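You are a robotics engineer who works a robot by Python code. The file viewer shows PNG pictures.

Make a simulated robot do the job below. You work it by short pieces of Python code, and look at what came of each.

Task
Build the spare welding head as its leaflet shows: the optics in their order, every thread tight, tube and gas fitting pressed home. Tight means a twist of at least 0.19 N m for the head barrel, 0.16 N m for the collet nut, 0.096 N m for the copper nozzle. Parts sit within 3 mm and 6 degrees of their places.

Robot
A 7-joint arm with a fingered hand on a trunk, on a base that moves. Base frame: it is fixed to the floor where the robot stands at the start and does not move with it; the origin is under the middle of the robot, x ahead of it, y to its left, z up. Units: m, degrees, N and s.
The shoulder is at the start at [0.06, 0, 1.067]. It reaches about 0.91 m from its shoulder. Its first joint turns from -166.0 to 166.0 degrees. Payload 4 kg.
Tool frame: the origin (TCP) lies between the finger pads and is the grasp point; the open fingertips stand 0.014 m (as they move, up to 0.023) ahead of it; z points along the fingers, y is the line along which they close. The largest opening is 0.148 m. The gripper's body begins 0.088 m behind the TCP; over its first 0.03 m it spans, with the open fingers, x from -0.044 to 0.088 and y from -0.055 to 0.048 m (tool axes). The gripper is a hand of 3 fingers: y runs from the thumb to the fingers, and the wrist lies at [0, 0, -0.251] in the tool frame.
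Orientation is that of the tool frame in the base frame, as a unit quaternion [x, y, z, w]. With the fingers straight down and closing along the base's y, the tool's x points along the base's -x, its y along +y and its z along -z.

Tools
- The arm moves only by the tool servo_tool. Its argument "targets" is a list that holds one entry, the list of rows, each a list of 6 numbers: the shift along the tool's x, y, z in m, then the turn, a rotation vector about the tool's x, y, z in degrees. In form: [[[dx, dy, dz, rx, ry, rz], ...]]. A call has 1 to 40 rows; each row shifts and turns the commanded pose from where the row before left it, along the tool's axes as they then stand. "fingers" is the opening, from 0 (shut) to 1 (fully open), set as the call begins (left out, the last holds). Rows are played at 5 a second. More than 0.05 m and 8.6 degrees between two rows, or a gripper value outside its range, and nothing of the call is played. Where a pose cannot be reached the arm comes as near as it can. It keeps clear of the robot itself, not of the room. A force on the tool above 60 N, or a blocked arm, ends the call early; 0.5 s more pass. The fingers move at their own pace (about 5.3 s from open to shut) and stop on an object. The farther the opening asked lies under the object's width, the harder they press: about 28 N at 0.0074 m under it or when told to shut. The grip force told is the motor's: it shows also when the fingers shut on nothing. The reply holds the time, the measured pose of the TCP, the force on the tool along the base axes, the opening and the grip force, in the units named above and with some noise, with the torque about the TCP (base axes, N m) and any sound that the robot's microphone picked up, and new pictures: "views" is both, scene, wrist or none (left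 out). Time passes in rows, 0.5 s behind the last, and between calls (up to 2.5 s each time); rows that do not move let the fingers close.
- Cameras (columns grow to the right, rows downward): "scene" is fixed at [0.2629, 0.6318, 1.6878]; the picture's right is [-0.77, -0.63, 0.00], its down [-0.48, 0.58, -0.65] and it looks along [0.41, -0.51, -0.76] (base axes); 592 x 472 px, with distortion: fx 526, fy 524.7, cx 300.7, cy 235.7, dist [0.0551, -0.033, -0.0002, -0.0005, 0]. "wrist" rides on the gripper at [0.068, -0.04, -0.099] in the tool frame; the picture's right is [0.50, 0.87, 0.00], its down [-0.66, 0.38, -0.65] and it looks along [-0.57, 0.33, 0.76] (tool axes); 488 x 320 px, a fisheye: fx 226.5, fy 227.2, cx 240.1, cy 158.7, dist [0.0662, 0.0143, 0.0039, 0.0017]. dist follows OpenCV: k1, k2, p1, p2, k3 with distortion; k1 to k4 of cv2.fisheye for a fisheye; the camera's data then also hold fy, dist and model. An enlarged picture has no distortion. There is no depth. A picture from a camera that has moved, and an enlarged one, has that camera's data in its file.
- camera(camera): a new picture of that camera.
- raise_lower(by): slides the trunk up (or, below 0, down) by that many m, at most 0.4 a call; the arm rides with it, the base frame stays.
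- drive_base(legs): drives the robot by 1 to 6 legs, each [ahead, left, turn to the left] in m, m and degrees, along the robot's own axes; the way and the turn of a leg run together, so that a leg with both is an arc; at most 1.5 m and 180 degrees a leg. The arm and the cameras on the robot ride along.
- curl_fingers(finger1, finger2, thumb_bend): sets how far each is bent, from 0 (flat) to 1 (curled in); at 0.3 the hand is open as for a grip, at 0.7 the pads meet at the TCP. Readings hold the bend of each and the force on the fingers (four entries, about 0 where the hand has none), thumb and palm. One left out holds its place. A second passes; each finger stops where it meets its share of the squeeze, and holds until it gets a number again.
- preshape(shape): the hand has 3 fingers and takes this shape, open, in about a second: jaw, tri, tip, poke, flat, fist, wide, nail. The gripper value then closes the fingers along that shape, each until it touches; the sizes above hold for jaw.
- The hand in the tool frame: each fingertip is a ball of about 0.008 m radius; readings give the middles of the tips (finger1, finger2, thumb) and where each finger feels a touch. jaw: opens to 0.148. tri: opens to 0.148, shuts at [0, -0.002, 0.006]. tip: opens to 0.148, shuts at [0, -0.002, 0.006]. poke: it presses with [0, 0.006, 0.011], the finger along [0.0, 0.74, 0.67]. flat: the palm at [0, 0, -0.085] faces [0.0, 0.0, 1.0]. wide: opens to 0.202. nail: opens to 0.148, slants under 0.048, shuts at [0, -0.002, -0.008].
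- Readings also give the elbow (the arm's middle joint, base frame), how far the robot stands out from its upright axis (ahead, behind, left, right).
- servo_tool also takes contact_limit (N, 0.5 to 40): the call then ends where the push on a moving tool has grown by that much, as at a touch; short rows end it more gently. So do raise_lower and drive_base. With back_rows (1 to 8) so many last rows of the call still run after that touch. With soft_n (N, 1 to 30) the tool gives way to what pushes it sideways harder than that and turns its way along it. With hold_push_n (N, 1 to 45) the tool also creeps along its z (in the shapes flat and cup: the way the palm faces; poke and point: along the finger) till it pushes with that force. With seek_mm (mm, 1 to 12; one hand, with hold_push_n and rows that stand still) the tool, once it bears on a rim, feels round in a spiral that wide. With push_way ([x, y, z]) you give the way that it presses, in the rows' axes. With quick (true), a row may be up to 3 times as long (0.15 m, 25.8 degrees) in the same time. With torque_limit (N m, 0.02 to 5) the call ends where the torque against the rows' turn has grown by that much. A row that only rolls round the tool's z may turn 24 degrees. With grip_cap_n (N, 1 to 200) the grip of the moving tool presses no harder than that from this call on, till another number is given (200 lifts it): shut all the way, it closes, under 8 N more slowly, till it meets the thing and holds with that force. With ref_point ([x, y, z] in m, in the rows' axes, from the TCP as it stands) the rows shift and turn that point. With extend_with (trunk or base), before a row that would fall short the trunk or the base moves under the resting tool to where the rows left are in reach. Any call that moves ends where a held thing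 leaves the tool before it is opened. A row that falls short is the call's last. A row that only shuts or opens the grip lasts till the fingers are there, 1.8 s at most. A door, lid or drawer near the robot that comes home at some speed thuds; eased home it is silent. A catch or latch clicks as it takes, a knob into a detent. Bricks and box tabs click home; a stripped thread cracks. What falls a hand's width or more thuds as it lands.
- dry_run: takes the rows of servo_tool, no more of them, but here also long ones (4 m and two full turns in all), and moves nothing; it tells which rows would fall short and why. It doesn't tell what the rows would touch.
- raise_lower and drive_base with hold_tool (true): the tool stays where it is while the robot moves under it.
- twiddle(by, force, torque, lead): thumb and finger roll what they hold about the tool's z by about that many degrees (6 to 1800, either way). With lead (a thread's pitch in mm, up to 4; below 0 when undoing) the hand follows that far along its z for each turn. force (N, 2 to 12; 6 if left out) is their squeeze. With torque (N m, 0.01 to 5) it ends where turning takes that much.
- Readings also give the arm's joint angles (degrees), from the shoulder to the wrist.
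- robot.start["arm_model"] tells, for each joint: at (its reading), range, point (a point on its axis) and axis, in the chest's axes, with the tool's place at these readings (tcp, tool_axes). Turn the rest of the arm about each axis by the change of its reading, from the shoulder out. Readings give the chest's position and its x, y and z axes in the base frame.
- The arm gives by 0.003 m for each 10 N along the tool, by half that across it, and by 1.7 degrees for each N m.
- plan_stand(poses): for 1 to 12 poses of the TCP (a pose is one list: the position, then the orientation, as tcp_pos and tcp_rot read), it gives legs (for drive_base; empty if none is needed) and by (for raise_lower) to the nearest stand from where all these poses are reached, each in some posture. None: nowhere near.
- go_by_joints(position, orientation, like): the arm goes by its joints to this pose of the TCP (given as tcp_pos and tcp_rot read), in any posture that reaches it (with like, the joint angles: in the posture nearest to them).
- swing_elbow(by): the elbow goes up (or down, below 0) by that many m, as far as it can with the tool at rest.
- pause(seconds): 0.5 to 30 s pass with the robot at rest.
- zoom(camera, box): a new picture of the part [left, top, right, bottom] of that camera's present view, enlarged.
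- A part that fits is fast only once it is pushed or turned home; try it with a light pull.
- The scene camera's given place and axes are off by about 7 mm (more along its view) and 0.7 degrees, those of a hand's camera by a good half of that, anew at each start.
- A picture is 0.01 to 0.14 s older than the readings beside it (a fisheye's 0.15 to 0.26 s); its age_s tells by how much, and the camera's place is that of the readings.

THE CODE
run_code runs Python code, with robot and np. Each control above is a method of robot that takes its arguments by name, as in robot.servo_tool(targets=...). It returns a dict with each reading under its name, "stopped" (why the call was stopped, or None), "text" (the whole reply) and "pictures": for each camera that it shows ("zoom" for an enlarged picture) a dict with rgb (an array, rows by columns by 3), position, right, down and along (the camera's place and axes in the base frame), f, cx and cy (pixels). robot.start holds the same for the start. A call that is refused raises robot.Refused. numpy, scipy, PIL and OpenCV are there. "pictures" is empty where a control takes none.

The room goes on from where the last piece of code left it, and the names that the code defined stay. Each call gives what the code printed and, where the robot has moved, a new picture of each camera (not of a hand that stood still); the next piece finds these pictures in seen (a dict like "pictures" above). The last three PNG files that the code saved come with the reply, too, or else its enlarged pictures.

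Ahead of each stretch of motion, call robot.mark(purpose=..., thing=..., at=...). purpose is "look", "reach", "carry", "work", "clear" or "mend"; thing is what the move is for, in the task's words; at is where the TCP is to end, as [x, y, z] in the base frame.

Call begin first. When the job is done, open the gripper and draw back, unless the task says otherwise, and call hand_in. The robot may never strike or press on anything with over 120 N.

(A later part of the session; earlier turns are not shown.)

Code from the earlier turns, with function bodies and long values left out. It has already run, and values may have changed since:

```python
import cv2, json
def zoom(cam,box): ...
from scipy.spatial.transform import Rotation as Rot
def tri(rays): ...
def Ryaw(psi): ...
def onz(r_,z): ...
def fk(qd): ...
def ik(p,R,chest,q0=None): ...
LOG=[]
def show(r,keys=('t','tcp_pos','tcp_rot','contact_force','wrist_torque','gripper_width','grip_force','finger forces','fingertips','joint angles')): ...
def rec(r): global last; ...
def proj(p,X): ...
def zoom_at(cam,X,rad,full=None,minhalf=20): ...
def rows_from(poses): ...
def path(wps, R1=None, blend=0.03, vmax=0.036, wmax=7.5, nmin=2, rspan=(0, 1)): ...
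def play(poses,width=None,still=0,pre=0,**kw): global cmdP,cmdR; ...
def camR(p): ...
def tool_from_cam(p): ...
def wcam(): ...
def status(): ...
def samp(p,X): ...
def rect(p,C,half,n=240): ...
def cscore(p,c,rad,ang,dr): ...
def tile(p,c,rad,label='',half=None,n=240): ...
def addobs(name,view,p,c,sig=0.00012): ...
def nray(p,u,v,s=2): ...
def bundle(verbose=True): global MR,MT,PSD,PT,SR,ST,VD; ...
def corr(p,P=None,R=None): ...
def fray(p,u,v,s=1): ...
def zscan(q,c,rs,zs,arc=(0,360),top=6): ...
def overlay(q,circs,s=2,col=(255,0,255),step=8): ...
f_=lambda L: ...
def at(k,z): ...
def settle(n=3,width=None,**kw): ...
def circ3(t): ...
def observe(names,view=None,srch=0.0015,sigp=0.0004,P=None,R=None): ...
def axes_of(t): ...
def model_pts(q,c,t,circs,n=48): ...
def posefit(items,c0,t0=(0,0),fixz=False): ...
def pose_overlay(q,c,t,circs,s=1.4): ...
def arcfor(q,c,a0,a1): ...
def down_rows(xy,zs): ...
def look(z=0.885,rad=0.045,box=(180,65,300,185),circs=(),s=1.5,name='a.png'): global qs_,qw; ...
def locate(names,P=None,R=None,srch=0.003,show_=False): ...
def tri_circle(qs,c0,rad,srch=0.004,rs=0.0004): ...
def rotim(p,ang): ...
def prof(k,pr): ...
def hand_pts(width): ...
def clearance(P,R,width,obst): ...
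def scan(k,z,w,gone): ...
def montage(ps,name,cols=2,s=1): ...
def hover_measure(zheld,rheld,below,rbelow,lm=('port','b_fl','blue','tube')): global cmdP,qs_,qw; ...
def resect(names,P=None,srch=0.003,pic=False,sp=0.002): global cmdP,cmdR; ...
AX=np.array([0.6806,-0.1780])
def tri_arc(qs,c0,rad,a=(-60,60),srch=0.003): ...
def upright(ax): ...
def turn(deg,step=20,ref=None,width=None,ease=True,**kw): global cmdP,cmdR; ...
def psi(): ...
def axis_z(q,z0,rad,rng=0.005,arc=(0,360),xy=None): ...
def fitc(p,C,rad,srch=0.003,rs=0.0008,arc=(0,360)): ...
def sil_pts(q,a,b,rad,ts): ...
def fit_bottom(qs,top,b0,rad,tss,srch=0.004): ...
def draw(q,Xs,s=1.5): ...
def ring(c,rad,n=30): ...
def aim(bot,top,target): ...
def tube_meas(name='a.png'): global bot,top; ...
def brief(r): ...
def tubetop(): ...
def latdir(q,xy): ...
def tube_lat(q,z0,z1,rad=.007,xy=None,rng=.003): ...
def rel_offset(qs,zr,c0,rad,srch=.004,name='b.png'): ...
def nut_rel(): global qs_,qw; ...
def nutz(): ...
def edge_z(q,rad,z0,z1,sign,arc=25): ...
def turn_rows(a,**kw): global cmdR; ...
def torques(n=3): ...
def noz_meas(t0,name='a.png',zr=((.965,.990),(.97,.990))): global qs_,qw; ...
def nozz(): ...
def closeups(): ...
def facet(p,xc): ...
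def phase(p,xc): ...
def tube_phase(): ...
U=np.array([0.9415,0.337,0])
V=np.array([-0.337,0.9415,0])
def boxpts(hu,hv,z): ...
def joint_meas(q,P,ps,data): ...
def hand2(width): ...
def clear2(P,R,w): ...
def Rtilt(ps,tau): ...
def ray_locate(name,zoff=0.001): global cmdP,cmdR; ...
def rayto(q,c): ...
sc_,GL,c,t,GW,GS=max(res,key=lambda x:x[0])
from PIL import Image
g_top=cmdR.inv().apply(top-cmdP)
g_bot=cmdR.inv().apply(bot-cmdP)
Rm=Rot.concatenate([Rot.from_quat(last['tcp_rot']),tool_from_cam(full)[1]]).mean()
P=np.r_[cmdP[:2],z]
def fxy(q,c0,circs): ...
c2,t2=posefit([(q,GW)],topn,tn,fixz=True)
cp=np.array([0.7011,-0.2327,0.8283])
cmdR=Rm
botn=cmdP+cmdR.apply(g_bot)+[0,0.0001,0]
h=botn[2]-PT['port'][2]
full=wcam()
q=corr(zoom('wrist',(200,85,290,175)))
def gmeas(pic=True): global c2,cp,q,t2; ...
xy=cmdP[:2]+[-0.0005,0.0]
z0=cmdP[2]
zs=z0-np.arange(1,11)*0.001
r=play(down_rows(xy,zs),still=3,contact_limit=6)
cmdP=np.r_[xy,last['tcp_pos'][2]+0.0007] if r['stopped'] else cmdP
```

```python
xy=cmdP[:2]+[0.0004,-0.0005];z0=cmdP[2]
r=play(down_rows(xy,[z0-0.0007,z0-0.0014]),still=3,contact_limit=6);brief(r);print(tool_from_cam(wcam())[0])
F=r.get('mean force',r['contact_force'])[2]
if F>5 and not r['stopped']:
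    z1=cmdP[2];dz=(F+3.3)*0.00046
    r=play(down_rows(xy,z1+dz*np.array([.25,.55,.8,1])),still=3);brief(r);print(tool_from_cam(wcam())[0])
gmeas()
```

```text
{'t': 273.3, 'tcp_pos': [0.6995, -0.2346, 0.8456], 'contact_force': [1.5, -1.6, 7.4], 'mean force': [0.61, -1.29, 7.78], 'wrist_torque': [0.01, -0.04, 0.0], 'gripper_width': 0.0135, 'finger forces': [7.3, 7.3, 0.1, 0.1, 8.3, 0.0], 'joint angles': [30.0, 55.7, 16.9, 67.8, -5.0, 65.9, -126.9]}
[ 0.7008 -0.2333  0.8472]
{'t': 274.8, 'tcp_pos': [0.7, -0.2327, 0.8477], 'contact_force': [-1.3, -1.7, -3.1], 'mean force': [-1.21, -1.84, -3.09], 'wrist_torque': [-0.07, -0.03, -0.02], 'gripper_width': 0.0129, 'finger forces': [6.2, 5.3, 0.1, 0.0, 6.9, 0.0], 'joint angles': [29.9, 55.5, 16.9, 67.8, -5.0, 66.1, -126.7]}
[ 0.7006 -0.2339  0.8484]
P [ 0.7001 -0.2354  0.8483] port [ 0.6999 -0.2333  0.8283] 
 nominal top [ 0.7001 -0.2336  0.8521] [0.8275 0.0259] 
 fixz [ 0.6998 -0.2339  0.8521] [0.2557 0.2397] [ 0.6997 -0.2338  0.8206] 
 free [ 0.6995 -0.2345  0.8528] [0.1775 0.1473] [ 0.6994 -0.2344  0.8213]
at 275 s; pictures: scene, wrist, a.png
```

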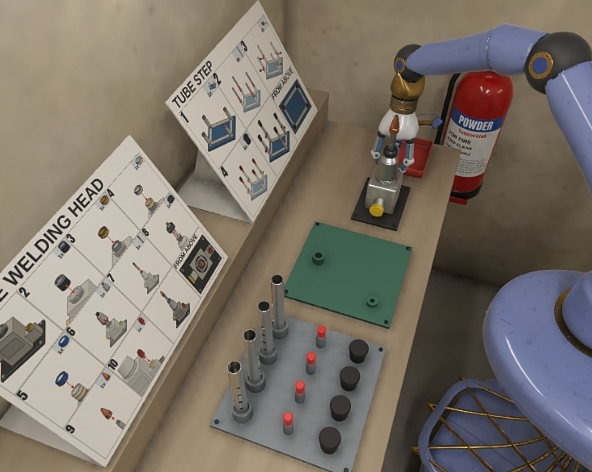

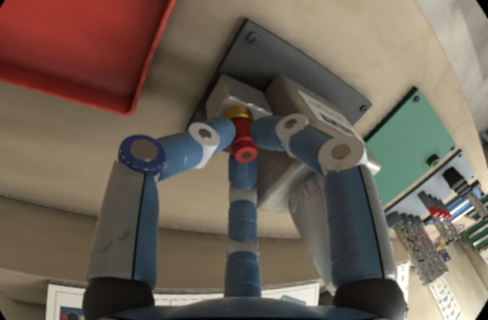

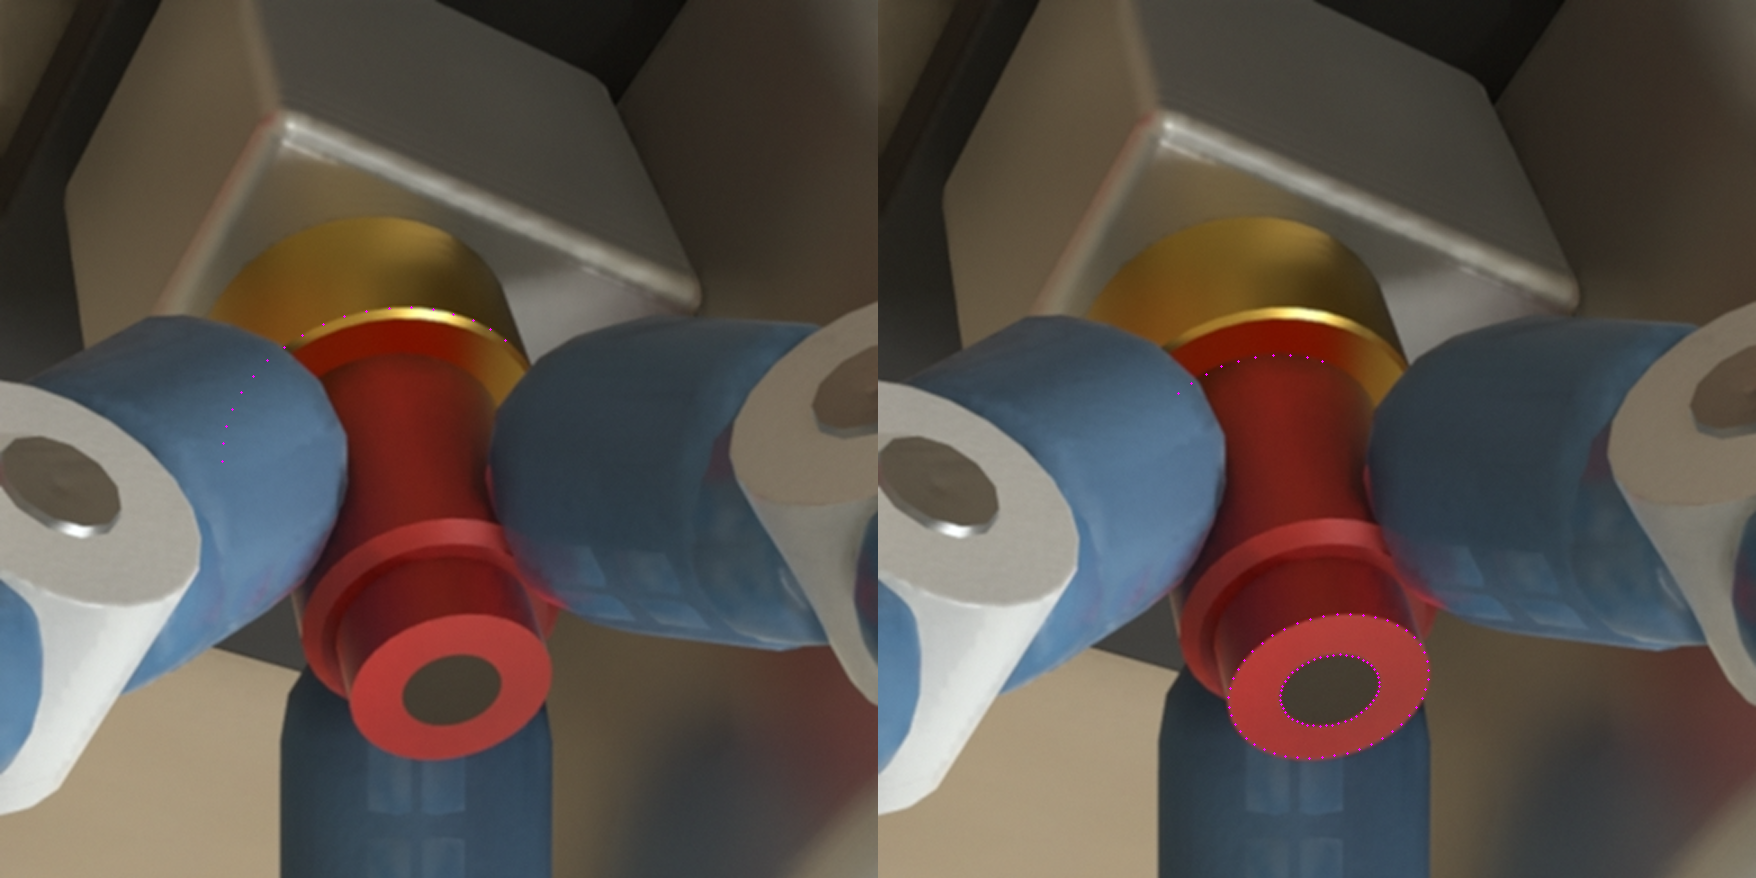

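```python
PF=np.array([0.575,-0.275,0.965])
robot.mark(purpose='clear',thing='gas fitting',at=[float(x) for x in PF])
Pn=cmdP+[-0.0002,-0.0011,-0.0012]
ps=[((cmdP+Pn)/2,cmdR),(Pn,cmdR),(Pn,cmdR),(Pn,cmdR)]+[(Pn+[0,0,dz]-V*dv,cmdR) for dz,dv in((.003,.0001),(.008,.0004),(.015,.001),(.023,.0025),(.031,.005))]
for p,r_ in ps: print(clear2(p,r_,0.0215),end=' ')
r=play(ps,width=0.0215);brief(r)
q=corr(zoom('wrist',(195,70,295,170)));montage([overlay(q,[],2)],'a.png',1)
```

```text
(-0.9, 16.3, 3.9) (-0.4, 16.8, 3.8) (-0.4, 16.8, 3.8) (-0.4, 16.8, 3.8) (-0.3, 16.9, 6.1) (0.1, 17.2, 10.4) (3.6, 17.6, 16.9) (8.6, 19.0, 24.8) (14.1, 21.7, 33.2) {'t': 278.1, 'tcp_pos': [0.7016, -0.2401, 0.879], 'contact_force': [0.9, 0.7, 0.3], 'wrist_torque': [0.01, 0.03, 0.03], 'gripper_width': 0.0212, 'finger forces': [0.0, 0.1, 0.0, 0.0, 0.0, 0.1], 'joint angles': [30.4, 53.7, 17.3, 65.5, -4.8, 70.3, -126.9]}
at 278 s; pictures: scene, wrist, a.png
```

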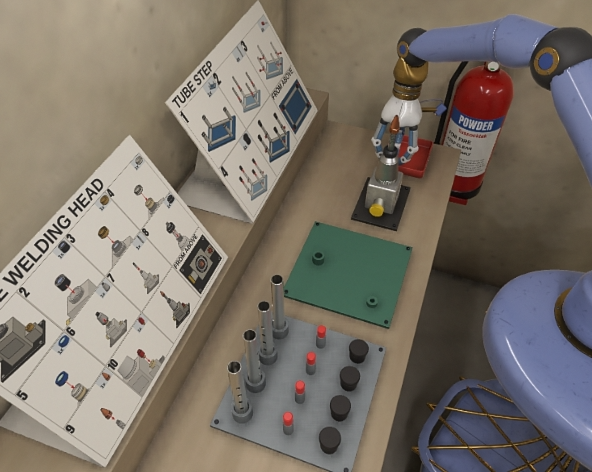

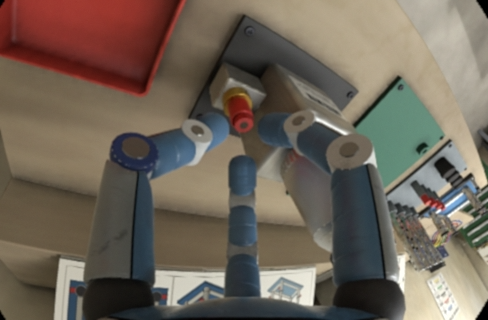

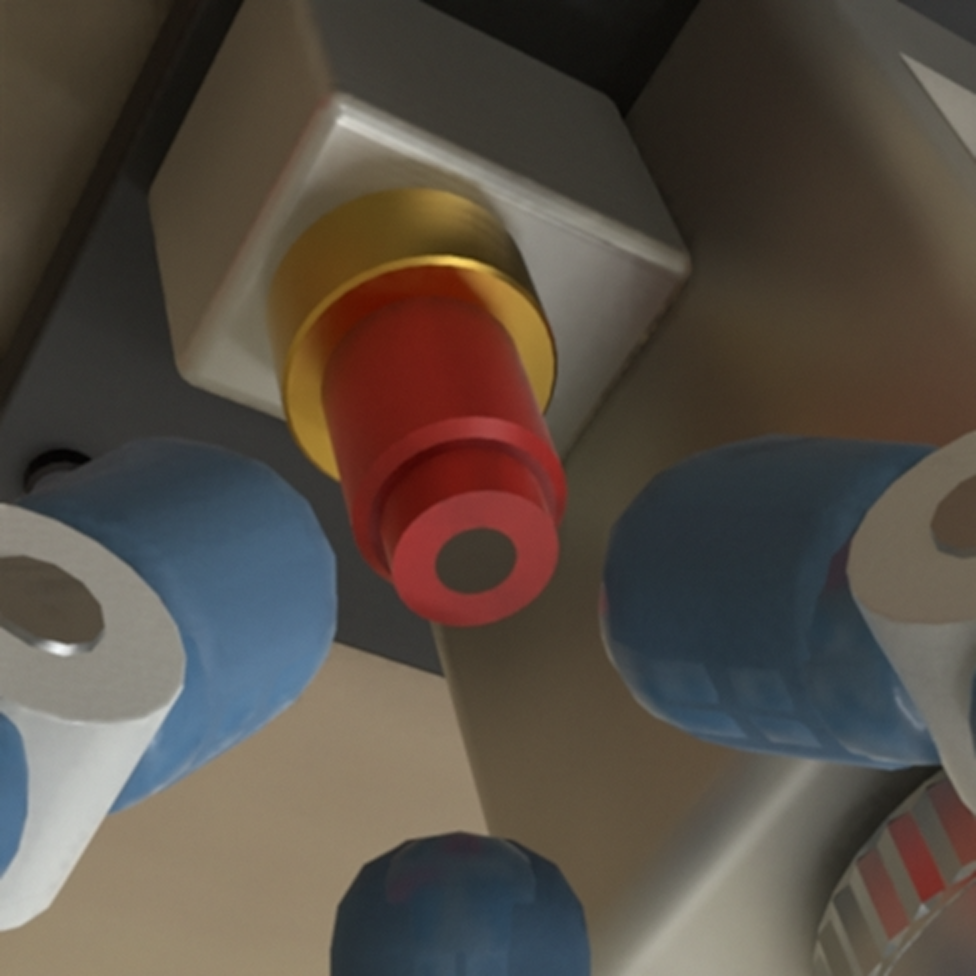

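```python
full=wcam();Rm=Rot.concatenate([Rot.from_quat(last['tcp_rot']),tool_from_cam(full)[1]]).mean()
z=(last['tcp_pos'][2]+0.001+tool_from_cam(full)[0][2]-0.0005)/2;P=np.r_[cmdP[:2],z]
q=corr(zoom('wrist',(205,75,275,145)),P,Rm);PC=[(0.0106,0,-120,120)];cp=fxy(q,PT['port'],PC)
TC=[(0.00297,0,0,360),(0.006,-0.0002,0,360)];ct=fxy(q,cp+[0,0,0.022],TC)
d=ct-q['position'];s=(cp[:2]-q['position'][:2])@d[:2]/(d[:2]@d[:2]);X=q['position']+s*d;print('port',cp,'top on axis',X,'height',X[2]-cp[2])
montage([pose_overlay(q,cp,(0,0),PC+[(0.008,0,-90,90),(0.006,0.022,0,360)],1.8)],'a.png',1)
ps=path([cmdP-0.045*V-0.015*U+[0,0,0.03],PF],cmdR,blend=0.04,vmax=0.03)
for i,(p,r_) in enumerate(ps): print(p.round(3),clear2(p,r_,0.0215+0.04*(0.2*(i+1)+0.3)))
print(clear2(PF,cmdR,0.148));print(robot.dry_run(targets=[rows_from(ps)])['text'])
```

```text
port [ 0.7005 -0.2328  0.8283] top on axis [ 0.7006 -0.2329  0.8508] height 0.022543531975475317
[ 0.702 -0.246  0.881] (15.8, 23.9, 40.7)
[ 0.702 -0.26   0.89 ] (30.4, 35.3, 50.9)
[ 0.693 -0.279  0.907] (51.9, 46.6, 68.4)
[ 0.671 -0.285  0.922] (60.8, 41.3, 83.2)
[ 0.646 -0.283  0.934] (64.8, 33.0, 96.1)
[ 0.62  -0.28   0.945] (74.0, 30.2, 112.3)
[ 0.595 -0.277  0.956] (89.4, 39.3, 131.2)
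[ 0.58  -0.276  0.963] (100.0, 47.4, 143.3)
[ 0.575 -0.275  0.965] (102.8, 48.0, 146.8)
(98.4, 28.9, 143.8)
every row is in reach
fingertips at the last pose, as now bent (base frame): [[0.557, -0.269, 0.963], [0.588, -0.258, 0.962], [0.581, -0.289, 0.956]]
at 278 s; pictures: scene, wrist, a.png
```

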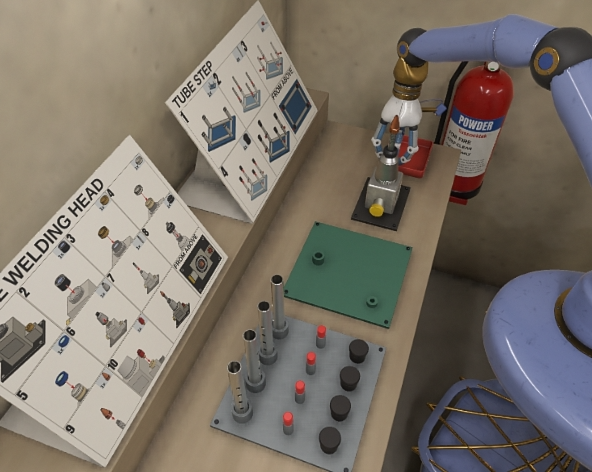

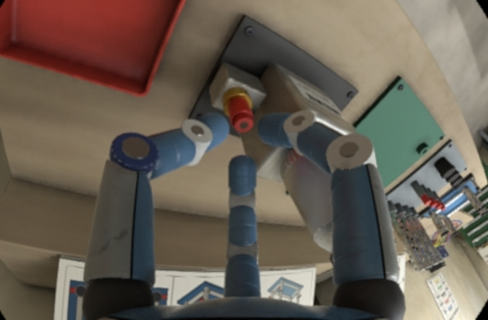

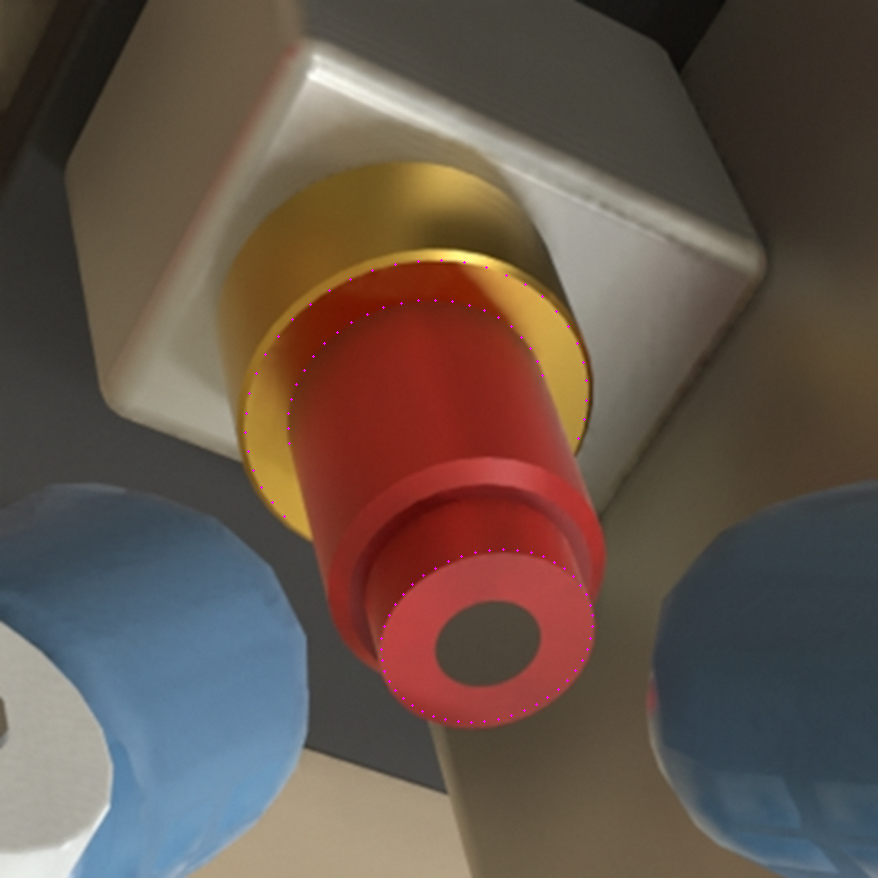

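```python
PF=np.array([0.52,-0.28,1.0])
robot.mark(purpose='clear',thing='gas fitting',at=[float(x) for x in PF])
ps=path([cmdP-0.045*V-0.015*U+[0,0,0.03],PF],cmdR,blend=0.04,vmax=0.02)
print([clear2(p,r_,min(.148,0.0215+0.032*(0.2*(i+1)+0.3))) for i,(p,r_) in enumerate(ps)])
tx=robot.dry_run(targets=[rows_from(ps)])['text'];print(tx)
ok=min(min(clear2(p,r_,min(.148,0.0215+0.032*(0.2*(i+1)+0.3)))) for i,(p,r_) in enumerate(ps))>8
if ok and 'every row is in reach' in tx:
    r=play(ps,width=0.148,still=3);brief(r)
    full=wcam()
    a=zoom_at('wrist',np.r_[AX,0.92],0.16,full);b=zoom_at('scene',np.r_[AX,0.91],0.15)
    montage([overlay(a,[],1.6),overlay(b,[],1.6)],'a.png',2)
```

```text
[(14.9, 23.1, 38.5), (25.2, 31.2, 46.9), (42.4, 43.4, 58.9), (55.6, 47.7, 71.8), (62.5, 44.8, 82.9), (66.0, 40.3, 92.6), (70.9, 35.0, 103.4), (78.7, 35.0, 115.7), (89.3, 40.6, 129.2), (102.0, 49.4, 143.7), (116.0, 57.3, 158.9), (130.6, 68.0, 174.7), (145.5, 80.3, 190.9), (154.0, 87.3, 200.5), (156.1, 87.9, 203.1)]
every row is in reach
fingertips at the last pose, as now bent (base frame): [[0.502, -0.274, 0.998], [0.533, -0.263, 0.997], [0.526, -0.293, 0.991]]
{'t': 281.8, 'tcp_pos': [0.521, -0.2777, 1.0013], 'contact_force': [-0.5, 0.9, 0.8], 'mean force': [-0.07, 0.12, 0.35], 'wrist_torque': [-0.02, -0.01, 0.01], 'gripper_width': 0.1478, 'finger forces': [0.0, 0.0, 0.0, 0.1, 0.1, 0.1], 'joint angles': [49.8, 20.8, 19.2, 99.5, 0.8, 70.7, -141.3]}
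at 282 s; pictures: scene, wrist, a.png
```

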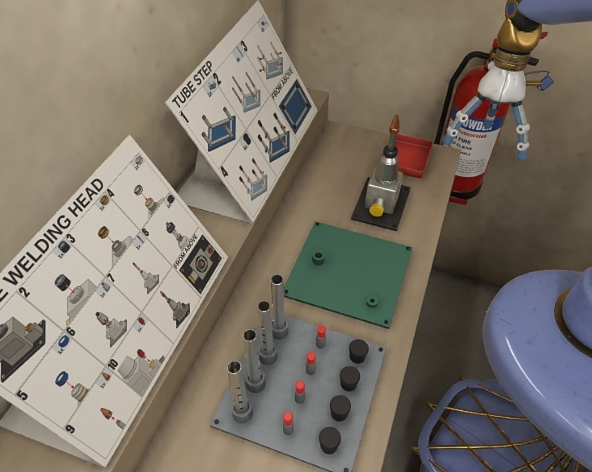

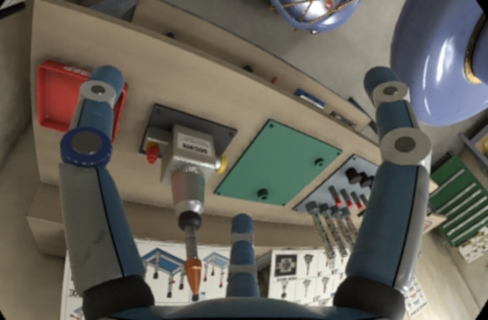

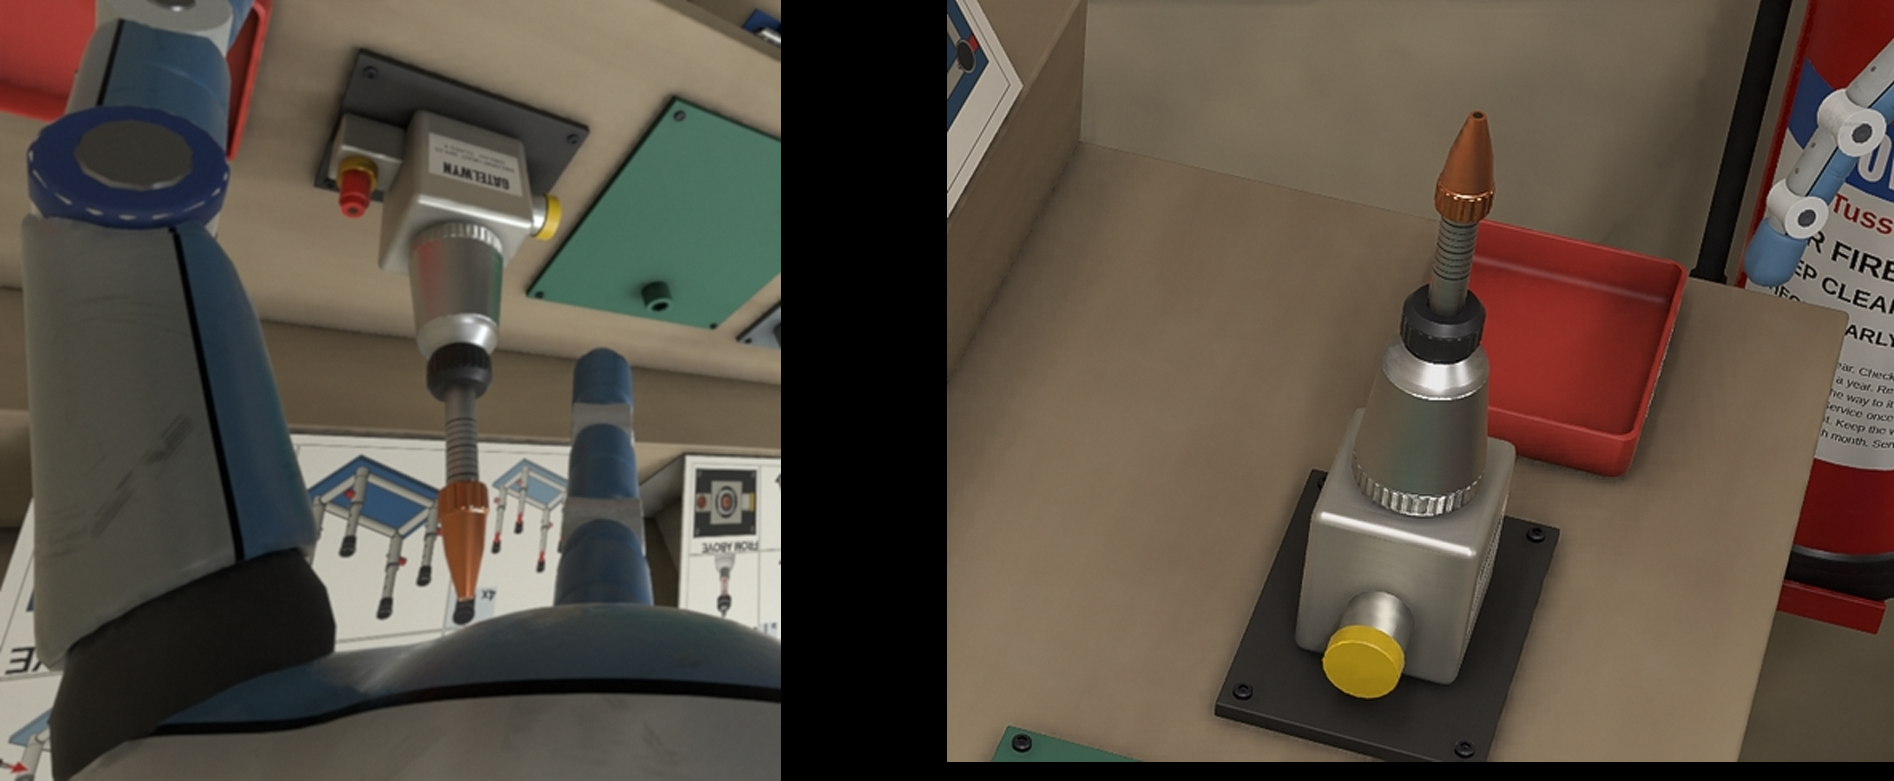

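```python
s0=robot.start['pictures']['scene']['rgb'];s1=robot.camera(camera='scene')['pictures']['scene']['rgb']
Image.fromarray(cv2.resize(np.hstack([s0,s1]).astype(np.uint8),None,fx=1.6,fy=1.6,interpolation=cv2.INTER_CUBIC)).save('s.png')
montage([overlay(zoom('scene',(90,190,235,345)),[],2)],'a.png',1)
print([(l.get('t'),l['heard']) for l in LOG if l.get('heard')])
print(max(np.linalg.norm(l['contact_force']) for l in LOG if 'contact_force' in l))
```

```text
[(118.4, 'snap'), (272.1, 'snap')]
15.42822089548889
at 282 s; pictures: s.png, a.png
```

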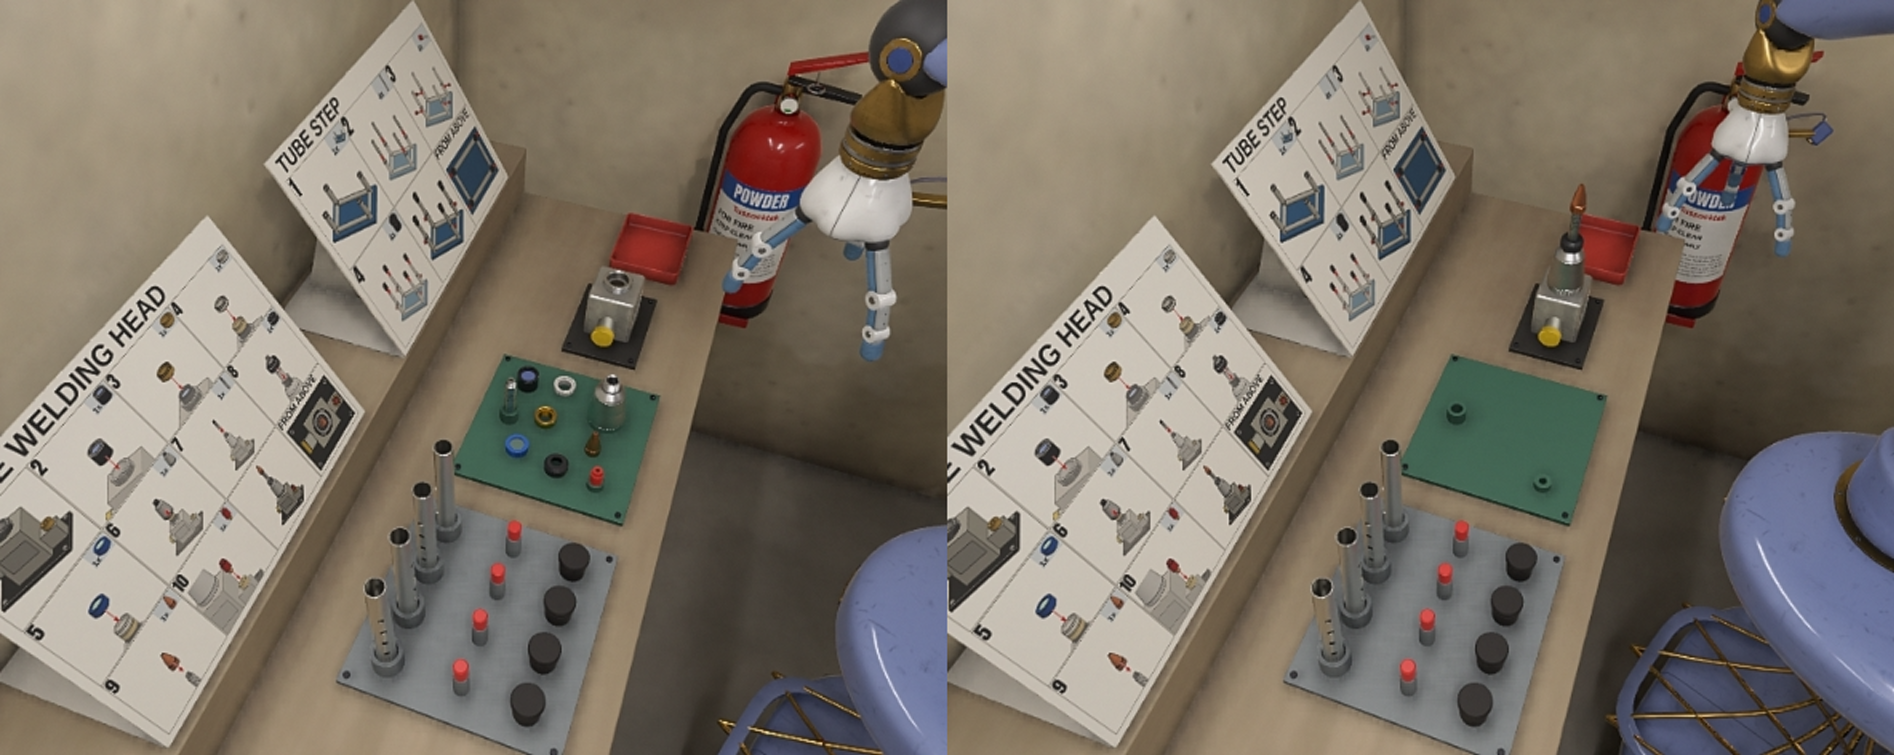

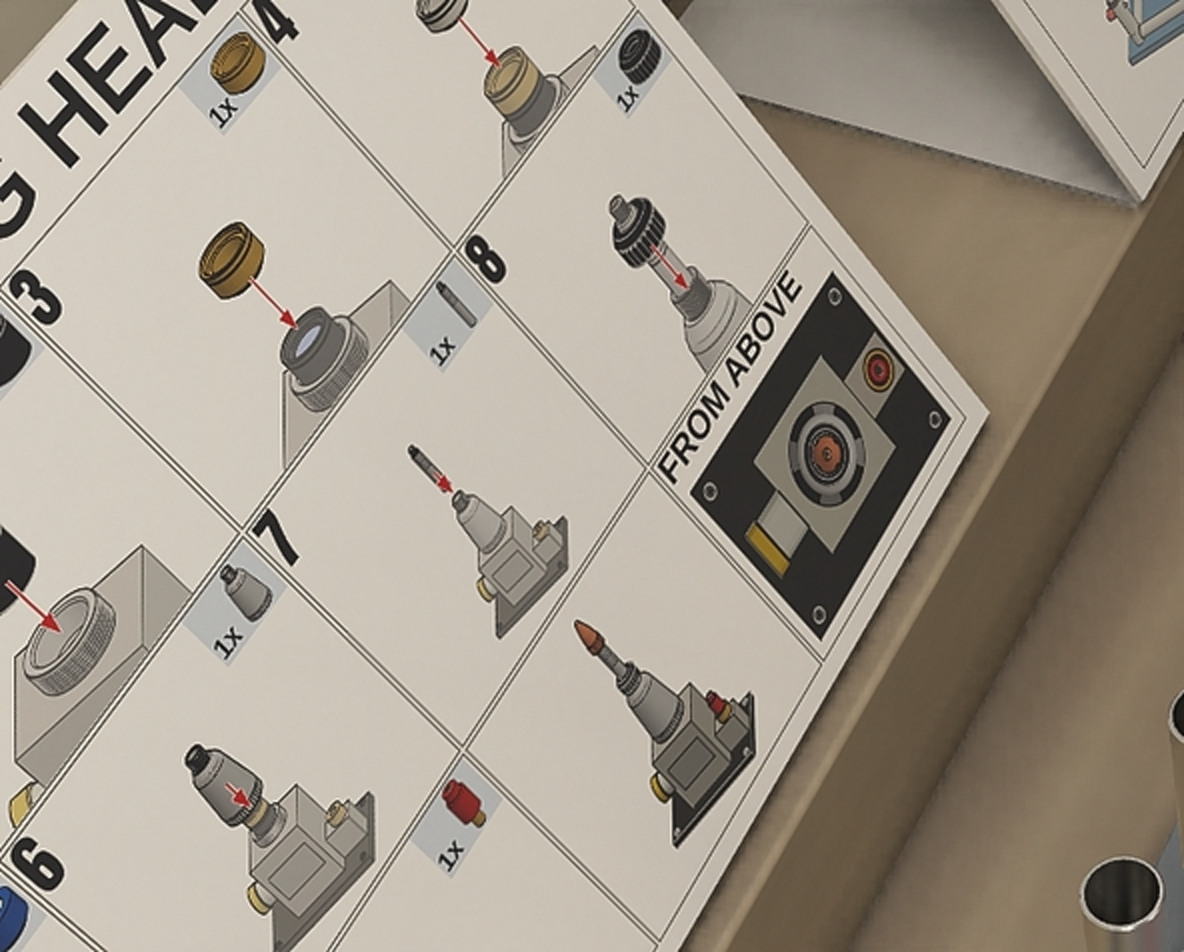

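Request:
hand_in()

```text
Handed in.
```

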